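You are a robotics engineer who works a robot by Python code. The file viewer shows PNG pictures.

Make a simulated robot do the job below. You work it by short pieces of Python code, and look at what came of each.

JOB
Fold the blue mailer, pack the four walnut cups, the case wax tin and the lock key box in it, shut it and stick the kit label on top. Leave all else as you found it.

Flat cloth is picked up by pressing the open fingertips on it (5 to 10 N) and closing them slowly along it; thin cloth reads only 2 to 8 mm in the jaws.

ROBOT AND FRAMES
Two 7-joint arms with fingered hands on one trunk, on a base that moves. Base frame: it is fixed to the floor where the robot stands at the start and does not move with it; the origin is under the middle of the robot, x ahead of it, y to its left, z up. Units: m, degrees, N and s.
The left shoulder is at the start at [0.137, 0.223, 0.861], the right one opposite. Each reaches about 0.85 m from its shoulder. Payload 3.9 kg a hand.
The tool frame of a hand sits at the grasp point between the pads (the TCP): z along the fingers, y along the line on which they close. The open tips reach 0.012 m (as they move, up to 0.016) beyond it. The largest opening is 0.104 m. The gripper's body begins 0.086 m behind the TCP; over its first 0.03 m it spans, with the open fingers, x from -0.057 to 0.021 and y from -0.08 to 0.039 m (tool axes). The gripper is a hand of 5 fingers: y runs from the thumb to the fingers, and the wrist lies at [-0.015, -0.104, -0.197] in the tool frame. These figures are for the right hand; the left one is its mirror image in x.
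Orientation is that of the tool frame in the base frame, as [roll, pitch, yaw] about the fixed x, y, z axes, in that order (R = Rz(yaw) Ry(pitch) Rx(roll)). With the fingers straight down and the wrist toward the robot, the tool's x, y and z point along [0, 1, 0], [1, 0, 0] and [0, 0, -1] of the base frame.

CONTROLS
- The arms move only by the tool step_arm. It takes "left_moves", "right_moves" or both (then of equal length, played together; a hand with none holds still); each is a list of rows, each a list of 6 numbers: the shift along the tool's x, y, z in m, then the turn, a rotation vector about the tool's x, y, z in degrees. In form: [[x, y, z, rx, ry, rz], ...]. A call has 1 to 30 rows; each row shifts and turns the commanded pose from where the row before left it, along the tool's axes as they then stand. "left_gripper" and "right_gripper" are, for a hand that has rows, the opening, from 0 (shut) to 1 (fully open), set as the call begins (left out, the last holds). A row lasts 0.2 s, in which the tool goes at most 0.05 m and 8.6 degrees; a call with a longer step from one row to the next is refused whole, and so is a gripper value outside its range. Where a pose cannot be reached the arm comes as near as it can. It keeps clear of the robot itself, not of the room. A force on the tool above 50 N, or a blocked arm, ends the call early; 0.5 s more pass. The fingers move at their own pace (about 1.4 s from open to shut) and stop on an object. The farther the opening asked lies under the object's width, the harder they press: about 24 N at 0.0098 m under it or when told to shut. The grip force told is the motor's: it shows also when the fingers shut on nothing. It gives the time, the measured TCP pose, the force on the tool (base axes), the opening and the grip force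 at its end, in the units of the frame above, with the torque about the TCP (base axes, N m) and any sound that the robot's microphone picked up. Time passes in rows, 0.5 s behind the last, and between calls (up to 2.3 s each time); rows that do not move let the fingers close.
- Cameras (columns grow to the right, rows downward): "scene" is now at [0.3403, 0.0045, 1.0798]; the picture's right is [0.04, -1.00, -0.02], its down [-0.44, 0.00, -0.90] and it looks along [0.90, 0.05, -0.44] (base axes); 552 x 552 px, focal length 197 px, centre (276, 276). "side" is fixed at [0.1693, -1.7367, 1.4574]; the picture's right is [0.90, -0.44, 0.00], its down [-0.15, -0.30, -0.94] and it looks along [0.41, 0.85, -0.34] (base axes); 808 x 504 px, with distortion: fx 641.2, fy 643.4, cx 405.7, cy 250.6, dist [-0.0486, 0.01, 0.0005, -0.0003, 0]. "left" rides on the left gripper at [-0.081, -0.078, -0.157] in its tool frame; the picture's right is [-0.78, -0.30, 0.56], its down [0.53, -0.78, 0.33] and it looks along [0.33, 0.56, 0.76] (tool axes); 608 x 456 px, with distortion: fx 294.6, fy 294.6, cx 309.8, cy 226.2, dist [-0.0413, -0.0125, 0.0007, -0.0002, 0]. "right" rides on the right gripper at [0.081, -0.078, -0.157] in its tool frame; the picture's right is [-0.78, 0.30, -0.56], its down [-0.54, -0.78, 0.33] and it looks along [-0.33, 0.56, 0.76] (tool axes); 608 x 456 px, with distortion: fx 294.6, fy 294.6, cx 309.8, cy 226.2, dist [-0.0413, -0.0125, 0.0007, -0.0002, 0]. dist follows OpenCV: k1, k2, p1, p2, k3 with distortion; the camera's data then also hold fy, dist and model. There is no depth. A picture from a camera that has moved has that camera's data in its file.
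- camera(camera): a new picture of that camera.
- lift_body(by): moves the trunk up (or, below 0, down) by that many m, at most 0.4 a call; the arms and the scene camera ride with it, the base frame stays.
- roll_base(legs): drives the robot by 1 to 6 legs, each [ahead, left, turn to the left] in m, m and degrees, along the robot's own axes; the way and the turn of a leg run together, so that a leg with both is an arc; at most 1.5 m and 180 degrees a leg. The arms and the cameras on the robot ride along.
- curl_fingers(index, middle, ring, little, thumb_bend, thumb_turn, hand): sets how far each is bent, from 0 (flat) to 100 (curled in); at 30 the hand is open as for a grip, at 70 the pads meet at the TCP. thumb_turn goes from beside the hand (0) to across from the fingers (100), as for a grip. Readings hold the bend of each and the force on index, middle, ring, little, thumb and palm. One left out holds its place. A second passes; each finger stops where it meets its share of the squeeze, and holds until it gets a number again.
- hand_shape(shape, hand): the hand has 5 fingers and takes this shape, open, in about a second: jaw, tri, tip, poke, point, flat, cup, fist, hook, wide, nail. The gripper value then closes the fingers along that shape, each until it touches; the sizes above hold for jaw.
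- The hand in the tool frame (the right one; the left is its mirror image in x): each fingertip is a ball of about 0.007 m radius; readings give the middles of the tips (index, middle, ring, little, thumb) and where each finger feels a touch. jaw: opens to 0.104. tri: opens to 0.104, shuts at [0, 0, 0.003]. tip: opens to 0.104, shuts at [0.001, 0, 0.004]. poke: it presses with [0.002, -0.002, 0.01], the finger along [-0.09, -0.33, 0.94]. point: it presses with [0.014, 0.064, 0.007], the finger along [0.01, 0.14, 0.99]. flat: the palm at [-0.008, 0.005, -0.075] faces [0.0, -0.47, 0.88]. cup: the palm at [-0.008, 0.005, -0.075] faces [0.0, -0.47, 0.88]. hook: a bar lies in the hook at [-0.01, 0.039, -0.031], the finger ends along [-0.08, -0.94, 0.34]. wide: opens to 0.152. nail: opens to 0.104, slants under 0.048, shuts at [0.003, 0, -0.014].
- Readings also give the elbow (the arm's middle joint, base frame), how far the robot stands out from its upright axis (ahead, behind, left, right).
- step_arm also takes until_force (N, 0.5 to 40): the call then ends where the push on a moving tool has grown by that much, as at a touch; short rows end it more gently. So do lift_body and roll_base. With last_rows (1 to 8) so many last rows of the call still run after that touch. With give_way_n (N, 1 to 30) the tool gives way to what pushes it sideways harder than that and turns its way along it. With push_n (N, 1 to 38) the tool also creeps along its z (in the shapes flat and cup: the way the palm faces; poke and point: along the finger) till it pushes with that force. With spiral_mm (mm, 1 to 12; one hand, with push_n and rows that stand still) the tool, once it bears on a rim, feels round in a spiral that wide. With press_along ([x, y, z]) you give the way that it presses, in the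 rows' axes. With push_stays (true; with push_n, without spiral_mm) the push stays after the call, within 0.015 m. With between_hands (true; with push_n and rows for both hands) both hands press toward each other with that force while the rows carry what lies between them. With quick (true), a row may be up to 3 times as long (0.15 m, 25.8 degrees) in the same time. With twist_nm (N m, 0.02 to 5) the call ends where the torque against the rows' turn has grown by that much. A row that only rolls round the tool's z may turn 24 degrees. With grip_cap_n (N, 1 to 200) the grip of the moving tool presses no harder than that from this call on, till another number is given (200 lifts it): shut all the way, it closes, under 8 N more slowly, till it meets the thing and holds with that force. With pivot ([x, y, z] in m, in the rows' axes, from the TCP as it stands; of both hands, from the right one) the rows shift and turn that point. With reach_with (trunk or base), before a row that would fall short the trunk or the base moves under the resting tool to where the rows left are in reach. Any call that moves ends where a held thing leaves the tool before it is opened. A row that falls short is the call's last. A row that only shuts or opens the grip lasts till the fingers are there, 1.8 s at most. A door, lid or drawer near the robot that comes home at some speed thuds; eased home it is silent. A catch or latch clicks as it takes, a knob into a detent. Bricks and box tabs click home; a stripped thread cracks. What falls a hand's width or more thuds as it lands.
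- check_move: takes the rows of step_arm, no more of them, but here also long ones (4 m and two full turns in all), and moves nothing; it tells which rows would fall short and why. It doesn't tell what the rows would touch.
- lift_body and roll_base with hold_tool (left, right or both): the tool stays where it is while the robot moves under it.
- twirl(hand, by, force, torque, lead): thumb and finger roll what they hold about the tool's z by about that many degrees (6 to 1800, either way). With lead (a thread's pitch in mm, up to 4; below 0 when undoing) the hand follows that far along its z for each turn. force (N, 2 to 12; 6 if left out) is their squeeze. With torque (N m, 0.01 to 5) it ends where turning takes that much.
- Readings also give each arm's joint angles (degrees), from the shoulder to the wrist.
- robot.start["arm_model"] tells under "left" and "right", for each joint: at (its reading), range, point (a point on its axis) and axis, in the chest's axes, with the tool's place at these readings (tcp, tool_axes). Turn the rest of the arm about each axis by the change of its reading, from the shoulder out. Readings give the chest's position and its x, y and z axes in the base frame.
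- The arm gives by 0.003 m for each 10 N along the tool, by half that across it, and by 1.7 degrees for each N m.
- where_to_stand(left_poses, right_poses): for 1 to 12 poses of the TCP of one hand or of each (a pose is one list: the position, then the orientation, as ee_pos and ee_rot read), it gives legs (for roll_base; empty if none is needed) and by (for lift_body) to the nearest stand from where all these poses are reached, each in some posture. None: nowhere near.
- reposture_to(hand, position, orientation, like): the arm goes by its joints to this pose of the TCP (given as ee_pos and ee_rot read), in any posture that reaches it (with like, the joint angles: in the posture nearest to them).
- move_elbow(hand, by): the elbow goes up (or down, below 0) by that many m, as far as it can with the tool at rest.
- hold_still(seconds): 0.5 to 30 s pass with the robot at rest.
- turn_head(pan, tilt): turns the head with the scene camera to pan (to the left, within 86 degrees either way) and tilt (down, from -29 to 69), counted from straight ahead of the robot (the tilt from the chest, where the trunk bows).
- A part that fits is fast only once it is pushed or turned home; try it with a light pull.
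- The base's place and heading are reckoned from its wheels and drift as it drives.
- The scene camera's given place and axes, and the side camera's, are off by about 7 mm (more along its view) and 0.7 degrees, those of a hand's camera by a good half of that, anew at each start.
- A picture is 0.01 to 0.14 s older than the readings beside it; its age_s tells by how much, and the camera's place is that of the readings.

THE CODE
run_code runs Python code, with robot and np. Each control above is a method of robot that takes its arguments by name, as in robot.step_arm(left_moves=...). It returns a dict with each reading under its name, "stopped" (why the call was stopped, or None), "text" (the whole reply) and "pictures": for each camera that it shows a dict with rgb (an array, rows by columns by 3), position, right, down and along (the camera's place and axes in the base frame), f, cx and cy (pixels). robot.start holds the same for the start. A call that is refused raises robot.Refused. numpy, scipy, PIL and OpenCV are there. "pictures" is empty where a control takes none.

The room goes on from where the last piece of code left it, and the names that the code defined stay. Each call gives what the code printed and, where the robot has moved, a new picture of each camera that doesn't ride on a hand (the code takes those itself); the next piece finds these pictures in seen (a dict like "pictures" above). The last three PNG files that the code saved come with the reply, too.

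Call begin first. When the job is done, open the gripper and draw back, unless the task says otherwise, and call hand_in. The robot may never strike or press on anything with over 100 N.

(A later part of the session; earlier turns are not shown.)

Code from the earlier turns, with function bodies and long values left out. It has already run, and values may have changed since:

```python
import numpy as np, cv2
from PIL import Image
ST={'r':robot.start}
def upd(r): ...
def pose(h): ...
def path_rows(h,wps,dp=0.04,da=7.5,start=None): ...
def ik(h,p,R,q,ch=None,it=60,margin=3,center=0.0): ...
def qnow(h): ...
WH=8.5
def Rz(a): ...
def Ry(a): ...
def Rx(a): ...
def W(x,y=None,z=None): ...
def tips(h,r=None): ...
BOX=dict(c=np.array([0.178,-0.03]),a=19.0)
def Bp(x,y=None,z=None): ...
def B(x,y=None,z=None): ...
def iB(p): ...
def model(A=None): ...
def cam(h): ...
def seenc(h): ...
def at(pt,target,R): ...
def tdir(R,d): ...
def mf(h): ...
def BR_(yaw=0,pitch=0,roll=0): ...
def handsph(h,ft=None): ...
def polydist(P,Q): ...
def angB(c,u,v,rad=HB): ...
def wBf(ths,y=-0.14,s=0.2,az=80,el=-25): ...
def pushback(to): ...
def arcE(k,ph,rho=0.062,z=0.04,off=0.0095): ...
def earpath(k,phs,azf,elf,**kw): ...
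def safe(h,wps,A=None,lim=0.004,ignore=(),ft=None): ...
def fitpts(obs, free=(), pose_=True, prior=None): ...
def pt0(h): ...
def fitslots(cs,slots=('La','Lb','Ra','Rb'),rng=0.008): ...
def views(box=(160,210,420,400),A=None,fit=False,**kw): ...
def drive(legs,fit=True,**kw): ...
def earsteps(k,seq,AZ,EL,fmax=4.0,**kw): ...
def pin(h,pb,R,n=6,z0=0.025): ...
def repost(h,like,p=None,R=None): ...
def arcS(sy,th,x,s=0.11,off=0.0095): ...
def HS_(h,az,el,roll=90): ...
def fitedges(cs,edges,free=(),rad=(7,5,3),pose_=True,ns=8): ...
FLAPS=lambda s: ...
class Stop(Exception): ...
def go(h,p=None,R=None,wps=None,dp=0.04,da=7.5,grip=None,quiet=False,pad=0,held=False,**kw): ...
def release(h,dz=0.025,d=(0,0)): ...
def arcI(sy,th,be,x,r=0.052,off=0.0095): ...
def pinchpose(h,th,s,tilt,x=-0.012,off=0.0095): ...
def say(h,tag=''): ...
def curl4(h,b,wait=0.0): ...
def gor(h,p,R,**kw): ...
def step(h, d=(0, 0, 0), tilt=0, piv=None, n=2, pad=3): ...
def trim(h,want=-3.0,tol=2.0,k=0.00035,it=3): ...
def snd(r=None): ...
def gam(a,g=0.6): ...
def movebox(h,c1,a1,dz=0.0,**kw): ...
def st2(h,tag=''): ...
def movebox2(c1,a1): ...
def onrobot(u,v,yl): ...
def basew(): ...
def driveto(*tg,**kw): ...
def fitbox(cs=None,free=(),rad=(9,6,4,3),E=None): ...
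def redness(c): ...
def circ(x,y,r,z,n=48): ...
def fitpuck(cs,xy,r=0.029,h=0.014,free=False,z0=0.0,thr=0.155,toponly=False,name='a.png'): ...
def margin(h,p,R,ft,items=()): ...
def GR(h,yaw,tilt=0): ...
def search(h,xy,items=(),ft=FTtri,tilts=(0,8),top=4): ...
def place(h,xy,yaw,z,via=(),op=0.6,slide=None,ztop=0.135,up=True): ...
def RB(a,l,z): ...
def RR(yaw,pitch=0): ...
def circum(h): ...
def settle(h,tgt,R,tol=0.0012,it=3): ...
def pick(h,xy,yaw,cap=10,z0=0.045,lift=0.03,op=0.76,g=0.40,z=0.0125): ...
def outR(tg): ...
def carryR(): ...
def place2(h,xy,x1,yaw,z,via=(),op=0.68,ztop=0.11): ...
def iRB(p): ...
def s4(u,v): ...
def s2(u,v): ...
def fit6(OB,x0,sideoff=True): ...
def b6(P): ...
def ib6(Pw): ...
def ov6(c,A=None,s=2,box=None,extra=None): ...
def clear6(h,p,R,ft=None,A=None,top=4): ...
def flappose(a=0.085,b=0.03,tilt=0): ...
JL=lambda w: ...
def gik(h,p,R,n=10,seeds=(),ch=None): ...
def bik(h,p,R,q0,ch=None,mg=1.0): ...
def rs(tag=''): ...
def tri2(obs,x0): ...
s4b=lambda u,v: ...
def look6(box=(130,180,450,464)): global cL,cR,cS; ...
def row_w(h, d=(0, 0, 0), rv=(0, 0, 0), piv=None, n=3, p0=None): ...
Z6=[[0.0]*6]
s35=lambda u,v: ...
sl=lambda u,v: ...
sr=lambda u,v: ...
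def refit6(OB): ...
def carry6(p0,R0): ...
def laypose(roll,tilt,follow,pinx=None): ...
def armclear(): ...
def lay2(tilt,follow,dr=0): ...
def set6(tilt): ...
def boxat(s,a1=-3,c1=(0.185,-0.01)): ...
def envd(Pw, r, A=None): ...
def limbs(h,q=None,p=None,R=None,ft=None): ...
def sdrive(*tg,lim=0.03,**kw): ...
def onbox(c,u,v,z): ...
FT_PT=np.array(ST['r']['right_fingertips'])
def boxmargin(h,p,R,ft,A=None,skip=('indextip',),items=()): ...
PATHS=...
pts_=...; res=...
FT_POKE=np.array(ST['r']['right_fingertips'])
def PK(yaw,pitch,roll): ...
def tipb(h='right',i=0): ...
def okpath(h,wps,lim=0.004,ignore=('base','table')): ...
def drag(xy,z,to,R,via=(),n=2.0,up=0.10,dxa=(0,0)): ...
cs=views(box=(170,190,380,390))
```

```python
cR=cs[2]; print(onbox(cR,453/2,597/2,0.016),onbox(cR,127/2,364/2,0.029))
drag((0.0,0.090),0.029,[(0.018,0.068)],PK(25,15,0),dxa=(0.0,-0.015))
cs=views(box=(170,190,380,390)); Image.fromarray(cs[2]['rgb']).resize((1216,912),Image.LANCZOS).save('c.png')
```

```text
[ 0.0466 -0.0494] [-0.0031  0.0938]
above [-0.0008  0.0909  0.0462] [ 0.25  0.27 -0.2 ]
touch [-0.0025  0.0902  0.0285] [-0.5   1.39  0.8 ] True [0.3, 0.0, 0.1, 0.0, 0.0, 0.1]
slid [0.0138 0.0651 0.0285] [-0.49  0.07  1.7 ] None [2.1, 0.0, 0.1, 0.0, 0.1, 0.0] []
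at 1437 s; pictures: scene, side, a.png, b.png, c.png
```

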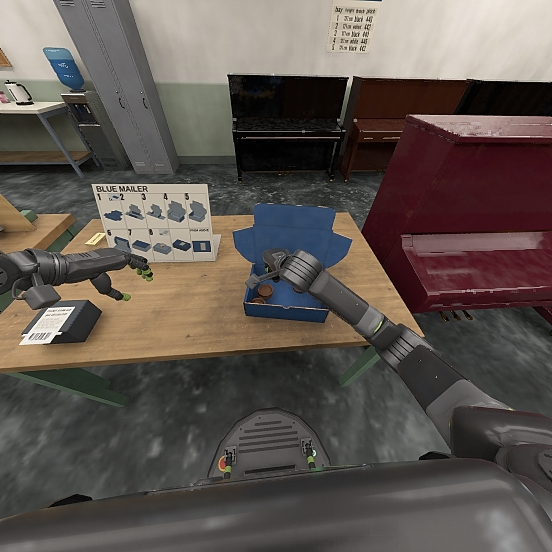

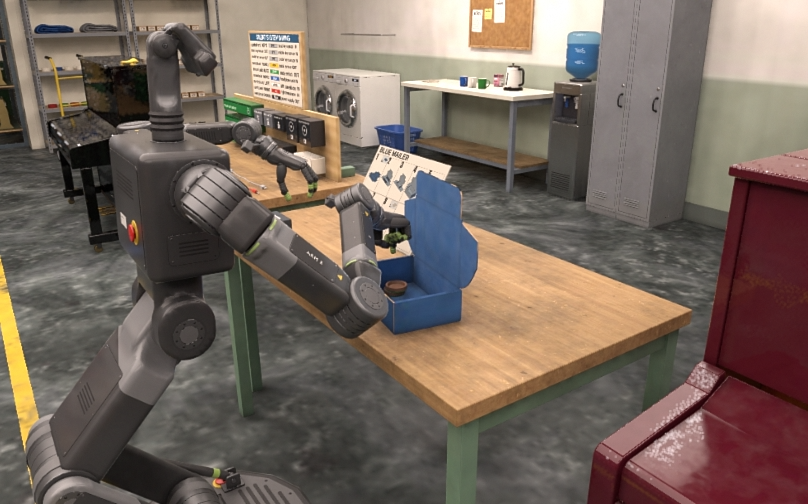

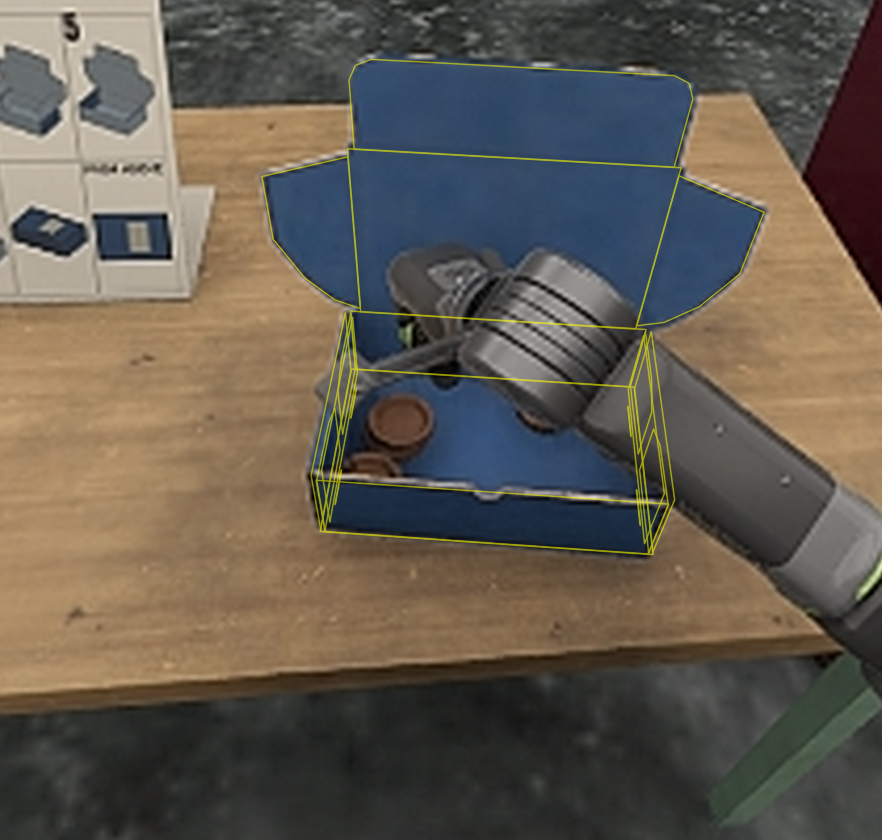

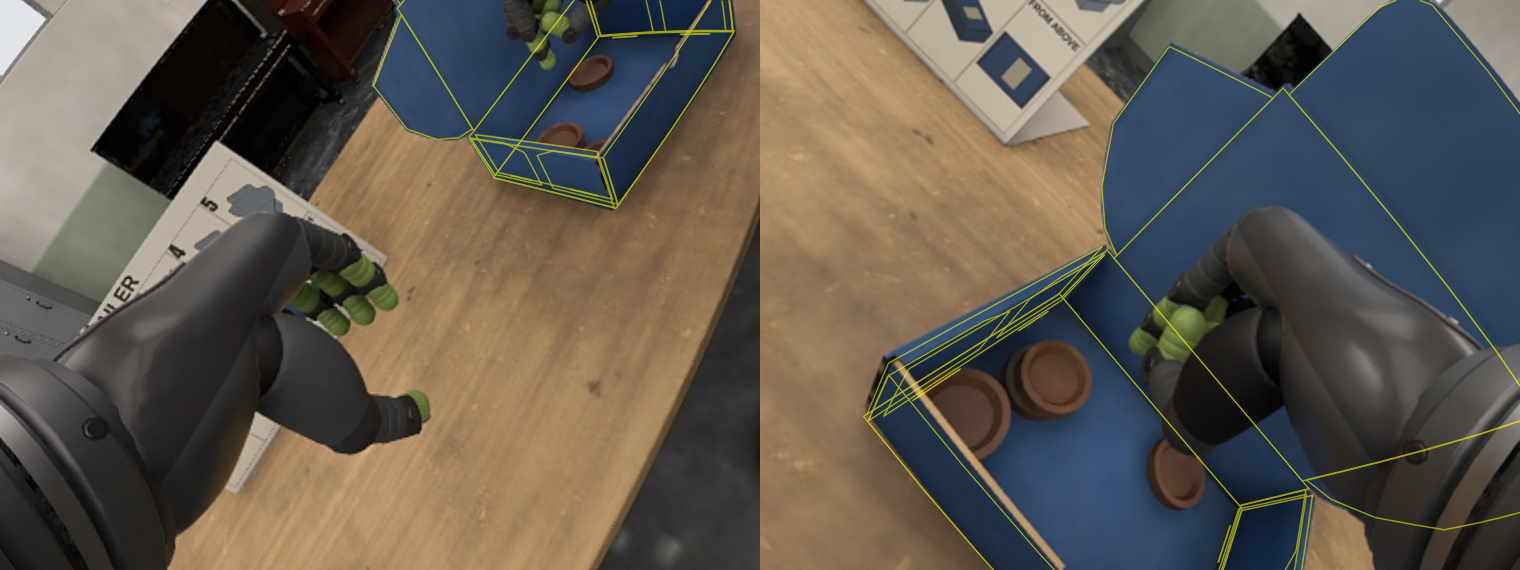

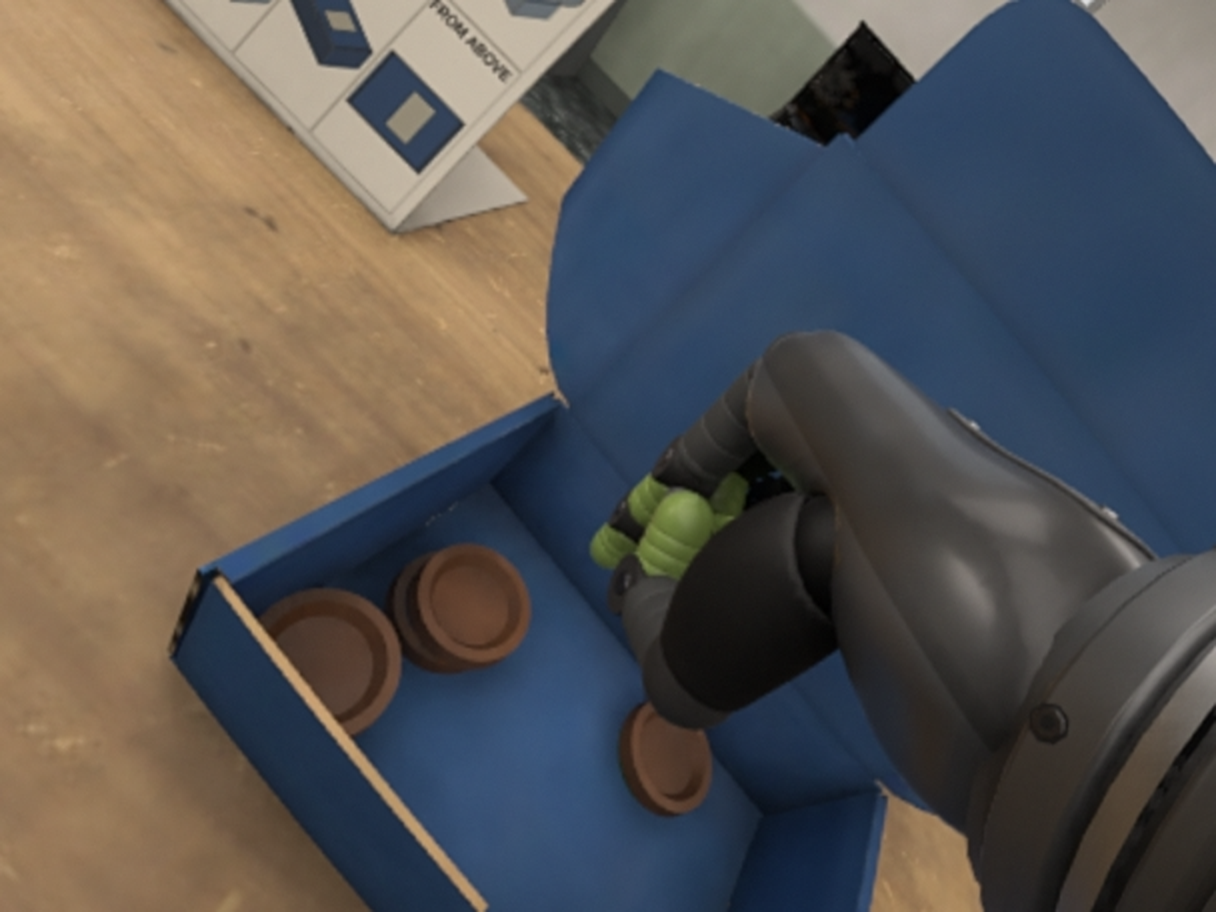

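```python
cR=cs[2]; tb=onbox(cR,473/2,604/2,0.029); print('top',tb,'bottom edge',onbox(cR,388/2,608/2,0.016),onbox(cR,440/2,672/2,0.012),'C',onbox(cR,325/2,662/2,0.034))
def drag(xy,z,to,R,via=(),n=2.0,up=0.10,dxa=(0,0),dp=0.008,zc=None,lim=0.002):
    T=FT_POKE[0]; P=lambda x,y,z_: at(T,Bp(x,y,z_),R)
    w=list(via)+[(P(xy[0]+dxa[0],xy[1]+dxa[1],0.115),R),(P(xy[0],xy[1],z+0.016),R)]
    okpath('right',w+[(P(xy[0],xy[1],z),R)]+[(P(t_[0],t_[1],zc or z),R) for t_ in to],lim=lim)
    go('right',wps=w,dp=0.02,quiet=True,pad=2); print('above',tipb().round(4),mf('right'))
    r=go('right',P(xy[0],xy[1],z-0.006),R,dp=0.003,until_force=1.5,quiet=True); print('touch',tipb().round(4),mf('right'),r['stopped'] is not None,r['right_finger forces'])
    zz=tipb()[2]; rows=path_rows('right',[(P(t_[0],t_[1],zz),R) for t_ in to],dp,5); assert len(rows)<=28,len(rows)
    r=upd(robot.step_arm(right_moves=Z6*2+rows,push_n=n,press_along=tdir(R,(0,0,-1)))); print('slid',tipb().round(4),mf('right'),r['stopped'],r['right_finger forces'],snd()[:-1])
    p,_=pose('right'); gor('right',p+[0,0,0.02],R,dp=0.01,quiet=True); gor('right',p+Rz(WH+BOX['a'])@[-0.02,0,up],R,dp=0.025,quiet=True)
drag(tb+[0.003,-0.006],0.029,[(0.053,0.002)],PK(20,20,0),dp=0.003,zc=0.016,n=1.5)
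cs=views(box=(170,190,380,390)); Image.fromarray(cs[2]['rgb']).resize((1216,912),Image.LANCZOS).save('c.png')
```

```text
top [0.0087 0.0777] bottom edge [-0.0162  0.1005] [-0.0147  0.0645] C [-0.0573  0.0978]
above [0.0128 0.0731 0.0443] [ 0.39  0.   -0.58]
touch [0.0086 0.0712 0.0266] [ 0.68 -0.2   1.8 ] True [0.5, 0.0, 0.0, 0.0, 0.0, 0.0]
slid [ 0.0499 -0.0016  0.0186] [ 0.49 -0.07  0.2 ] None [0.1, 0.1, 0.0, 0.0, 0.0, 0.0] []
at 1450 s; pictures: scene, side, a.png, b.png, c.png
```

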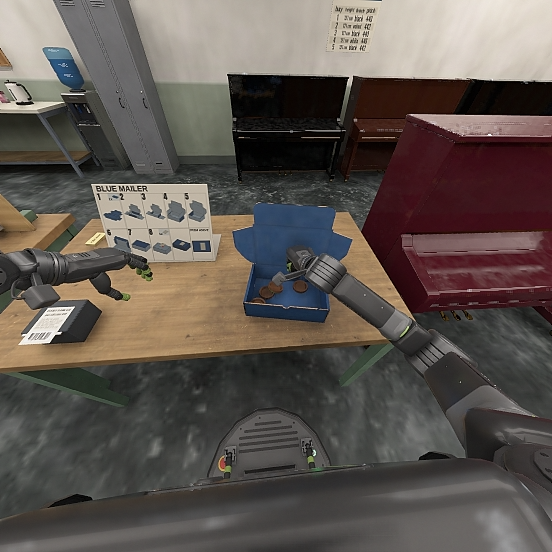

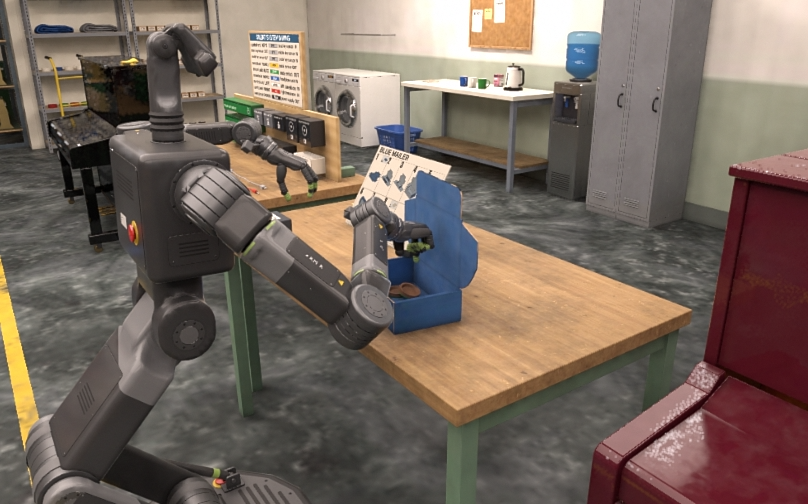

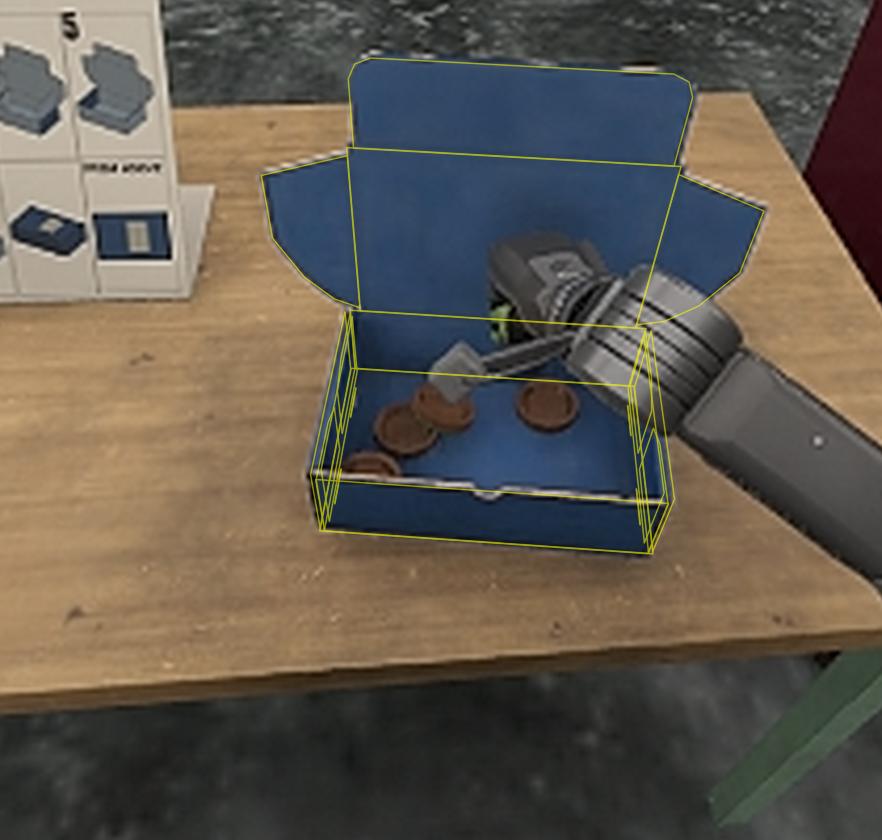

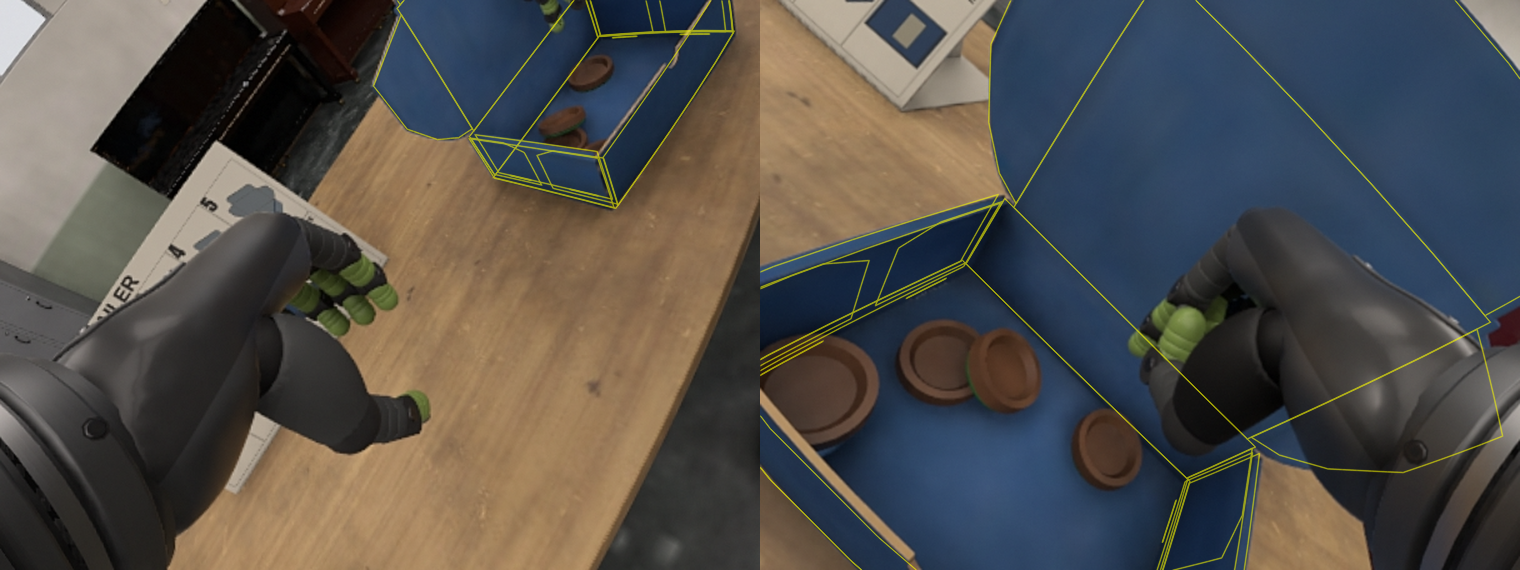

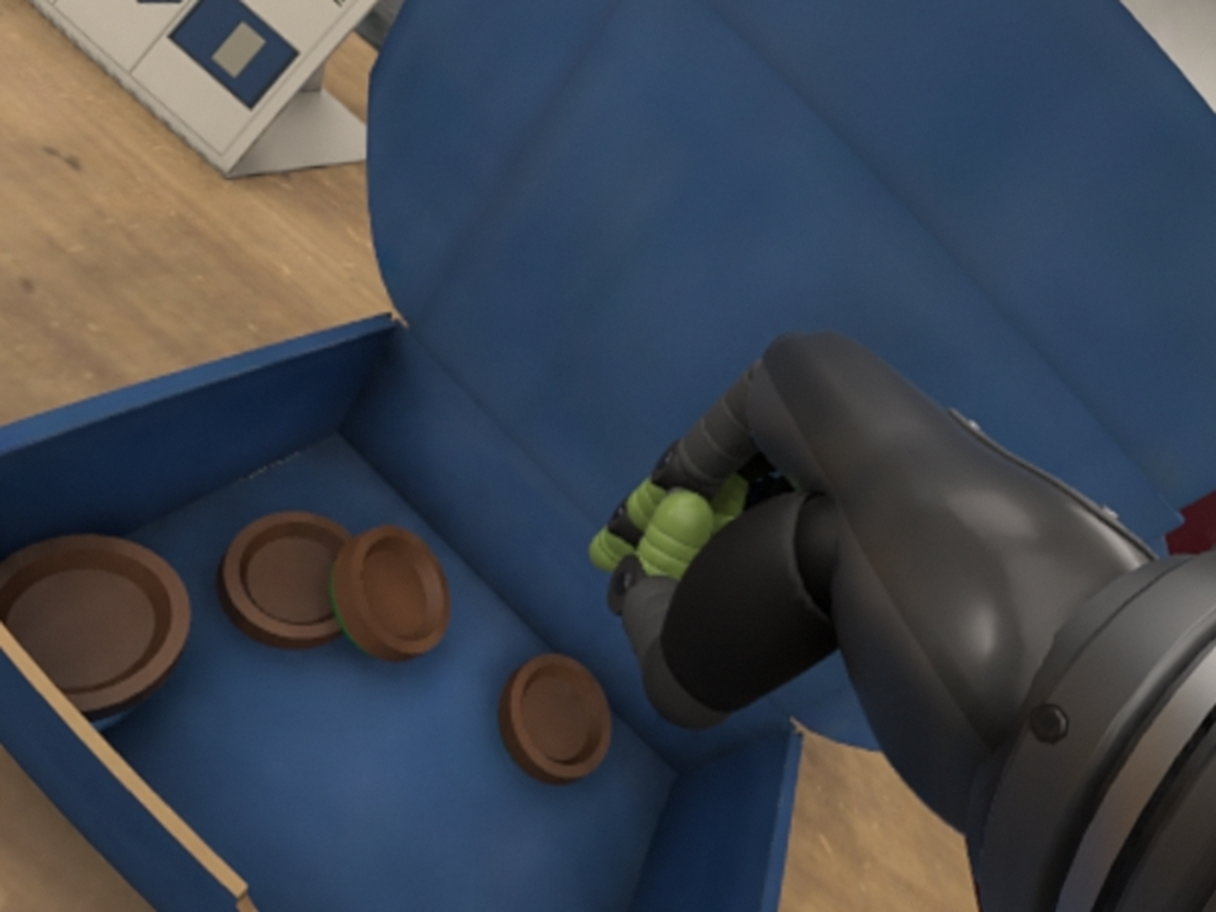

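```python
cR=cs[2]; tb=onbox(cR,398/2,587/2,0.023); bb=onbox(cR,288/2,573/2,0.016); print(tb,bb)
drag(tb+[0.001,-0.002],0.021,[(0.056,0.003)],PK(20,20,0),dp=0.003,zc=0.016,n=2)
c=cam('right'); Image.fromarray(c['rgb']).resize((912,684),Image.LANCZOS).save('a.png')
drag(bb+[0.003,0.0],0.017,[(0.060,0.068)],PK(22,22,0),dp=0.006,n=2)
cR=cam('right'); Image.fromarray(cR['rgb']).resize((1216,912),Image.LANCZOS).save('c.png')
```

```text
[0.0324 0.0415] [0.0074 0.0749]
above [0.0306 0.0384 0.0349] [ 0.51 -0.02 -0.2 ]
touch [0.0315 0.0403 0.024 ] [-0.1   0.01  1.3 ] True [0.4, 0.1, 0.0, 0.0, 0.1, 0.0]
slid [0.0548 0.0025 0.015 ] [-0.04 -0.3   0.3 ] None [0.4, 0.8, 0.0, 0.1, 0.1, 0.0] []
CLOSE [(3, 1.0, ['Bk-middle 0', 'Bk-ring 2'])] 1
Traceback (most recent call last):
  File "code209", line 4, in <module>
    drag(bb+[0.003,0.0],0.017,[(0.060,0.068)],PK(22,22,0),dp=0.006,n=2)
    ~~~~^^^^^^^^^^^^^^^^^^^^^^^^^^^^^^^^^^^^^^^^^^^^^^^^^^^^^^^^^^^^^^^
  File "code208", line 5, in drag
    okpath('right',w+[(P(xy[0],xy[1],z),R)]+[(P(t_[0],t_[1],zc or z),R) for t_ in to],lim=lim)
    ~~~~~~^^^^^^^^^^^^^^^^^^^^^^^^^^^^^^^^^^^^^^^^^^^^^^^^^^^^^^^^^^^^^^^^^^^^^^^^^^^^^^^^^^^^
  File "code206", line 7, in okpath
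    if not safe(h,wps,lim=lim,ignore=ignore): raise Stop('close')
                                              ^^^^^^^^^^^^^^^^^^^
Stop: close
at 1460 s; pictures: scene, side, a.png
```

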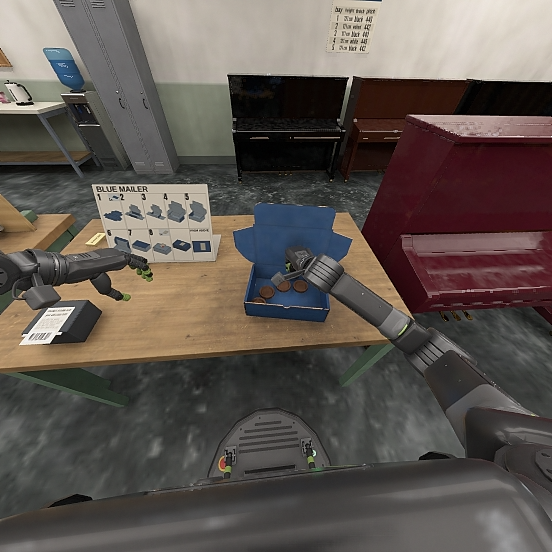

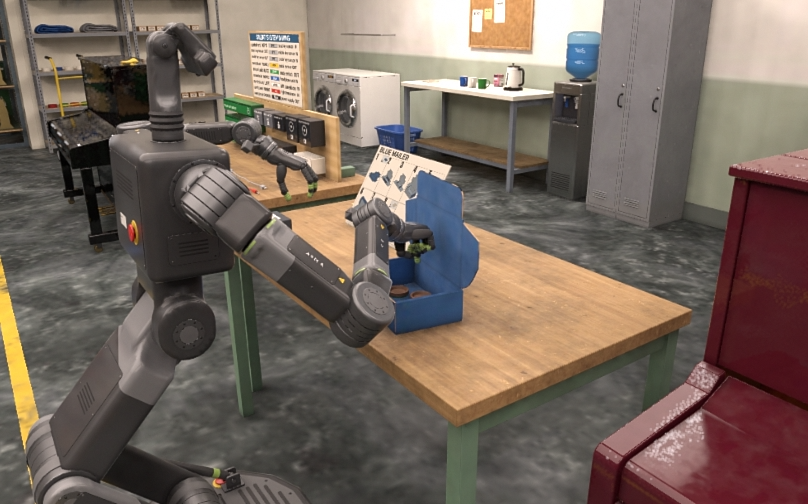

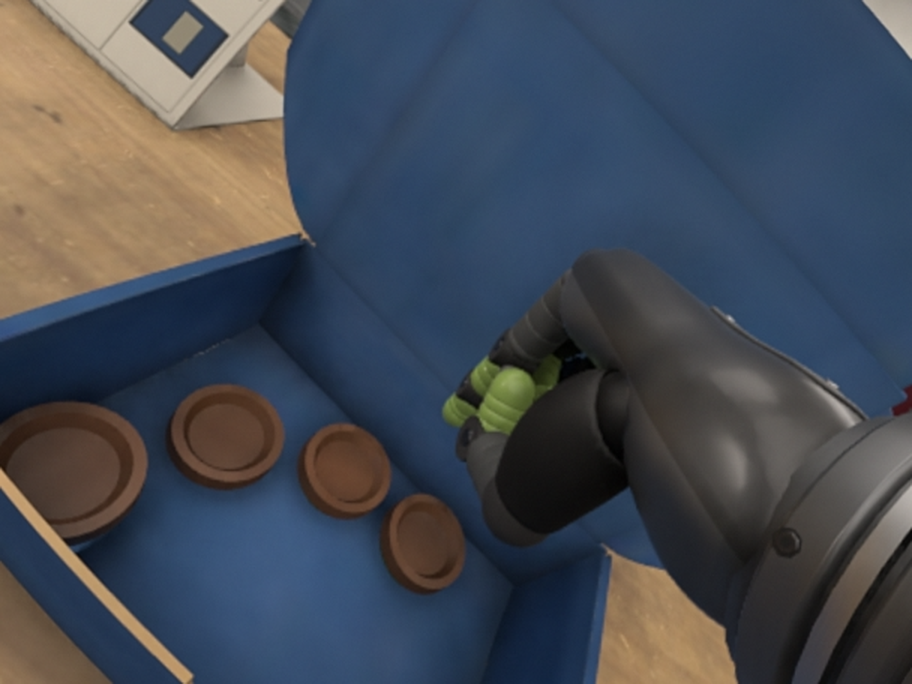

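```python
cs=fitbox(free=('Lid',)); cR=cs[2]; bb=onbox(cR,226/1.5,430/1.5,0.016); print(bb,onbox(cR,346/1.5,464/1.5,0.016),onbox(cR,426/1.5,538/1.5,0.016),onbox(cR,66/1.5,466/1.5,0.034))
drag(bb+[0.003,0.0],0.017,[(0.056,0.070)],PK(22,27,0),dp=0.006,n=2)
cs=views(box=(170,190,380,390)); cR=cs[2]; Image.fromarray(cR['rgb']).resize((1216,912),Image.LANCZOS).save('c.png')
res=[]; pts_=((-0.052,0.092,0.034),(-0.025,0.03,0.018),(-0.01,0.0,0.016))
for yaw in (45,60,75,90):
    for pitch in (0,10,20,30):
        for roll in (-20,-10,0,10):
            R=PK(yaw,pitch,roll); m=[boxmargin('right',at(FT_POKE[0],Bp(*pt),R),R,FT_POKE) for pt in pts_]
            res.append((min(x[0] for x in m),yaw,pitch,roll,[(round(1000*x[0]),x[1]) for x in m]))
for x in sorted(res,key=lambda t:-t[0])[:6]:
    R=PK(*x[1:4]); q,e1,e2=ik('right',at(FT_POKE[0],Bp(*pts_[0]),R),R,qnow('right')); print('  ',x[1:],round(e1+e2*0.003,3),q.round())
```

```text
edges {'c': array([ 0.1784, -0.0209]), 'a': -8.880139429479188} {'Lid': 2.3} 134 0.57
[0.0097 0.0746] [0.0474 0.0164] [ 0.05   -0.0499] [-0.0576  0.0958]
CLOSE [(2, 1.0, ['F-cuff -4']), (3, 0.25, ['F-cuff 1'])] 2
Traceback (most recent call last):
  File "code210", line 2, in <module>
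    drag(bb+[0.003,0.0],0.017,[(0.056,0.070)],PK(22,27,0),dp=0.006,n=2)
    ~~~~^^^^^^^^^^^^^^^^^^^^^^^^^^^^^^^^^^^^^^^^^^^^^^^^^^^^^^^^^^^^^^^
  File "code208", line 5, in drag
    okpath('right',w+[(P(xy[0],xy[1],z),R)]+[(P(t_[0],t_[1],zc or z),R) for t_ in to],lim=lim)
    ~~~~~~^^^^^^^^^^^^^^^^^^^^^^^^^^^^^^^^^^^^^^^^^^^^^^^^^^^^^^^^^^^^^^^^^^^^^^^^^^^^^^^^^^^^
  File "code206", line 7, in okpath
    if not safe(h,wps,lim=lim,ignore=ignore): raise Stop('close')
                                              ^^^^^^^^^^^^^^^^^^^
Stop: close
at 1460 s; pictures: scene, side
```

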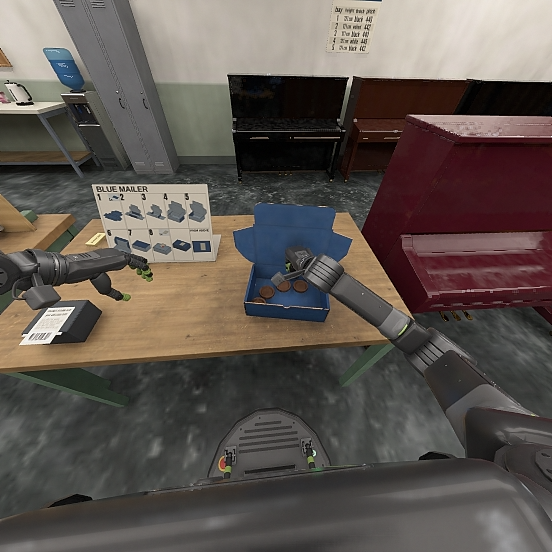

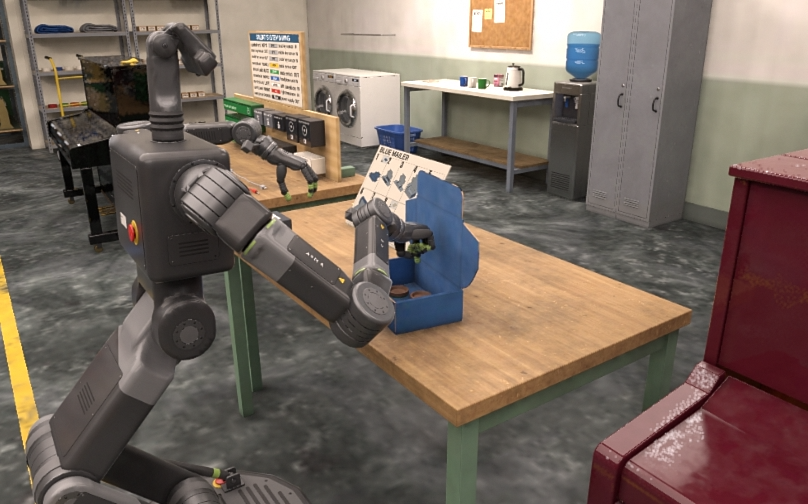

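```python
drag(bb+[0.004,0.0],0.017,[(0.052,0.074)],PK(22,20,0),dp=0.006,n=2)
cs=views(box=(170,190,380,390)); cR=cs[2]; Image.fromarray(cR['rgb']).resize((1216,912),Image.LANCZOS).save('c.png')
res=[]; pts_=((-0.052,0.092,0.034),(-0.025,0.03,0.018),(-0.01,0.0,0.016))
for yaw in (45,60,75,90):
    for pitch in (0,10,20,30):
        for roll in (-20,-10,0,10):
            R=PK(yaw,pitch,roll); m=[boxmargin('right',at(FT_POKE[0],Bp(*pt),R),R,FT_POKE) for pt in pts_]
            res.append((min(x[0] for x in m),yaw,pitch,roll,[(round(1000*x[0]),x[1]) for x in m]))
for x in sorted(res,key=lambda t:-t[0])[:6]:
    R=PK(*x[1:4]); q,e1,e2=ik('right',at(FT_POKE[0],Bp(*pts_[0]),R),R,qnow('right')); print('  ',x[1:],round(e1+e2*0.003,3),q.round())
```

```text
above [0.013  0.0754 0.034 ] [-0.04  0.45 -0.06]
touch [0.0132 0.0741 0.0147] [0.74 0.19 0.7 ] True [0.4, 0.0, 0.1, 0.1, 0.1, 0.1]
slid [0.052  0.072  0.0143] [-0.9   0.03  2.5 ] None [3.0, 0.1, 0.0, 0.0, 0.0, 0.0] []
   (90, 20, 0, [(8, 'F-thumb'), (31, 'base-index'), (15, 'IR-cuff')]) 0.0 [ 57.  32. -71.  84. 104. -42. -54.]
   (60, 0, 10, [(6, 'IL-middle'), (24, 'F-thumb'), (23, 'Lid-palm')]) 0.0 [ 52.  24. -59.  90.  61. -62.   4.]
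   (75, 10, 10, [(5, 'IL-middle'), (31, 'base-index'), (24, 'DR-wrist')]) 0.0 [ 55.  28. -64.  86.  83. -51. -23.]
   (45, 0, 10, [(2, 'F-thumb'), (15, 'F-thumb'), (27, 'base-index')]) 0.0 [ 47.  23. -55.  97.  45. -66.  23.]
   (75, 20, 10, [(2, 'F-thumb'), (26, 'IR-cuff'), (8, 'IR-cuff')]) 0.0 [ 54.  32. -68.  87.  96. -39. -35.]
   (75, 10, 0, [(1, 'F-thumb'), (20, 'F-thumb'), (29, 'base-index')]) 0.0 [ 55.  30. -68.  94.  69. -46. -14.]
at 1469 s; pictures: scene, side, a.png, b.png, c.png
```

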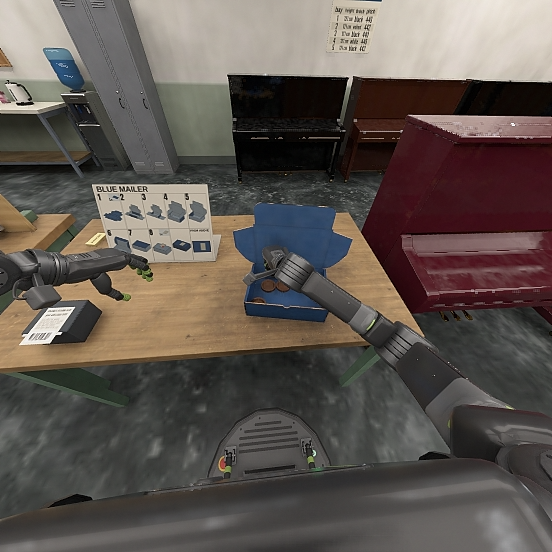

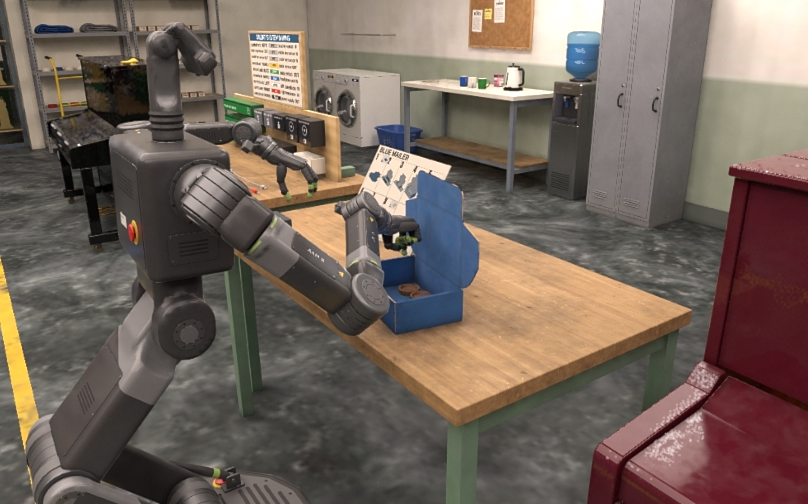

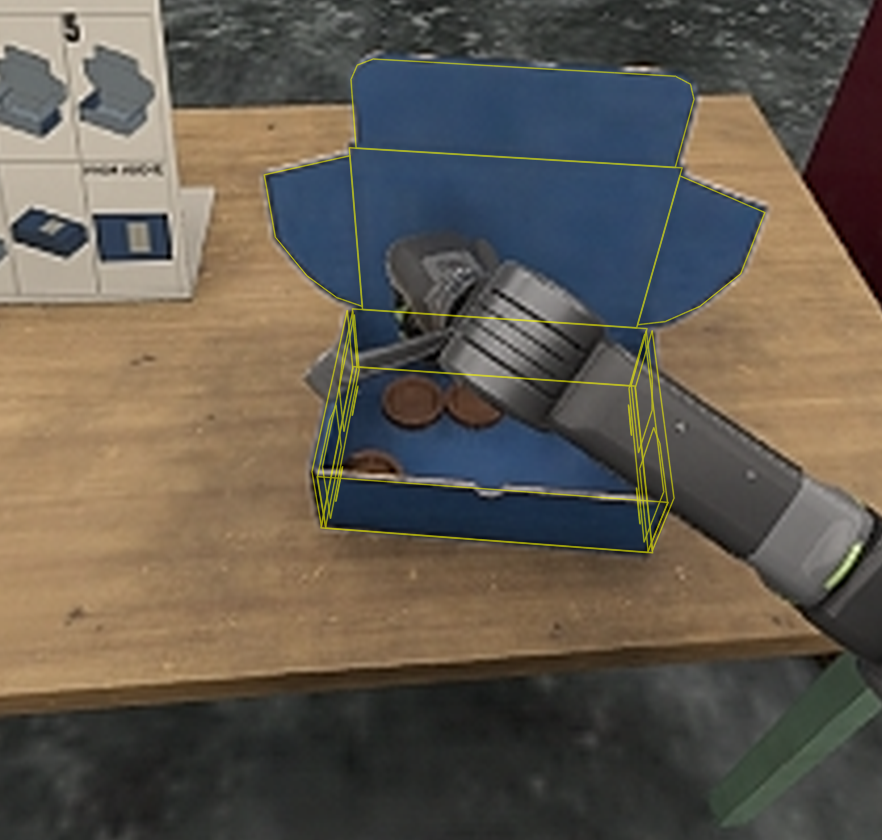

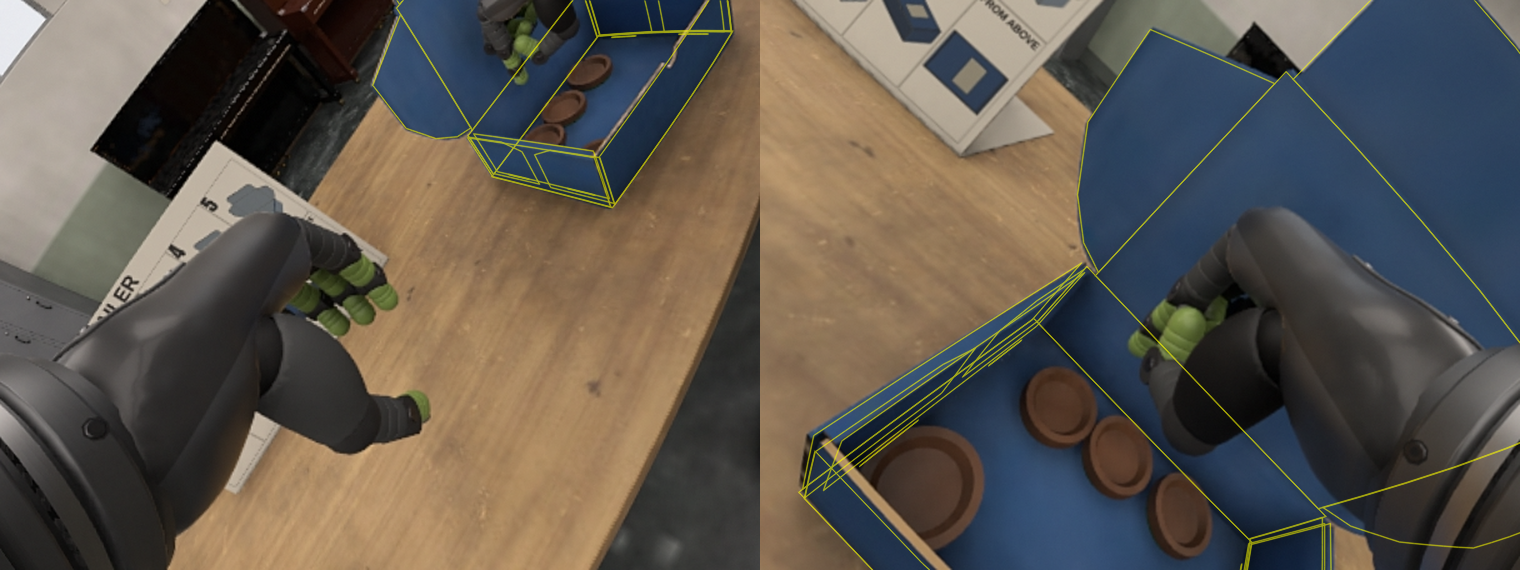

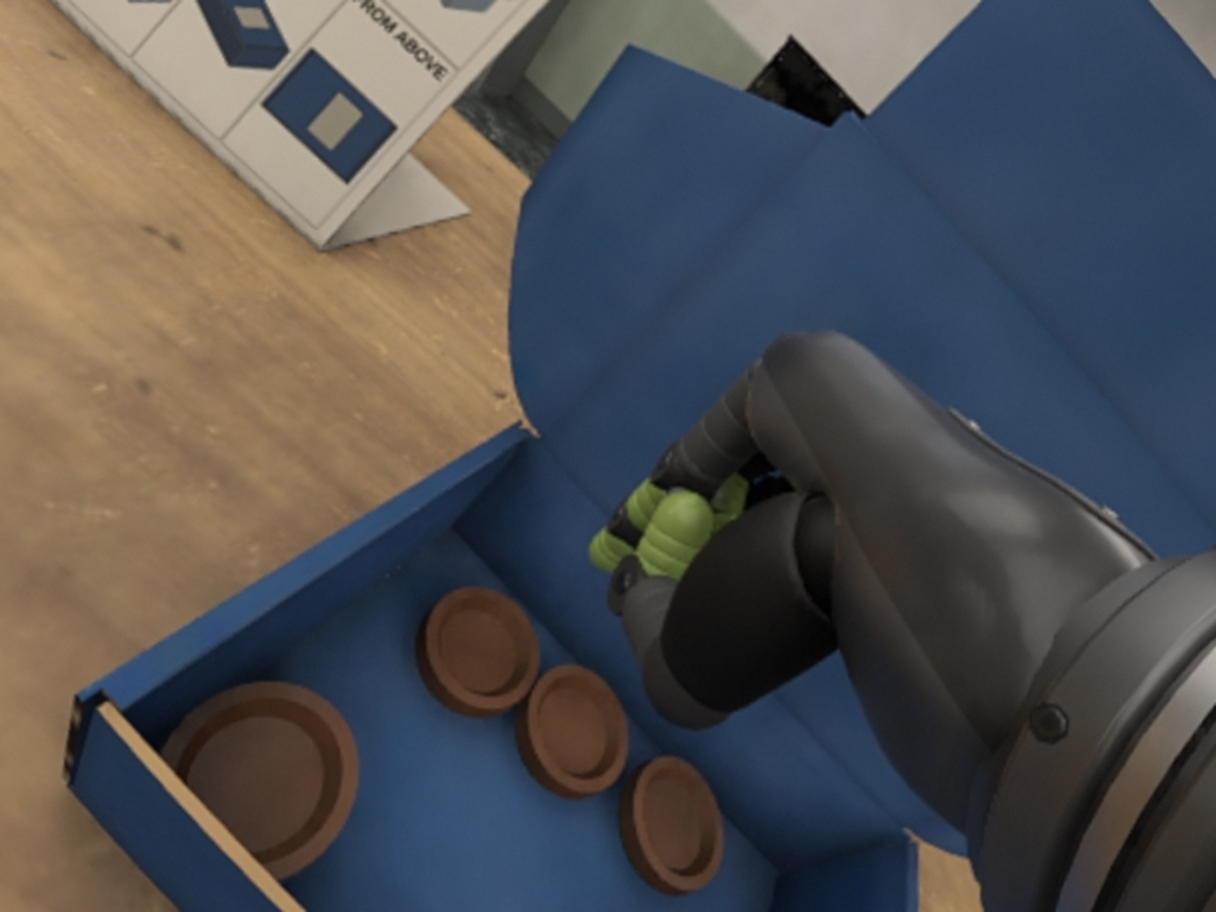

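```python
R=PK(88,20,0)
drag((-0.053,0.091),0.033,[(-0.018,0.060)],R,via=[(B(-0.04,0.03,0.13),PK(50,15,0))],dp=0.005,n=3,dxa=(0,-0.01))
cs=views(box=(170,190,380,390)); cR=cs[2]; Image.fromarray(cR['rgb']).resize((1216,912),Image.LANCZOS).save('c.png')
```

```text
above [-0.0526  0.088   0.0493] [ 0.03  0.08 -0.19]
touch [-0.0525  0.0891  0.0303] [ 0.79 -0.12  0.9 ] True [0.7, 0.1, 0.0, 0.0, 0.1, 0.1]
slid [-0.0184  0.0596  0.0289] [-0.04 -0.3  -0.2 ] None [0.0, 0.1, 0.0, 0.1, 0.0, 0.0] []
at 1479 s; pictures: scene, side, a.png, b.png, c.png
```

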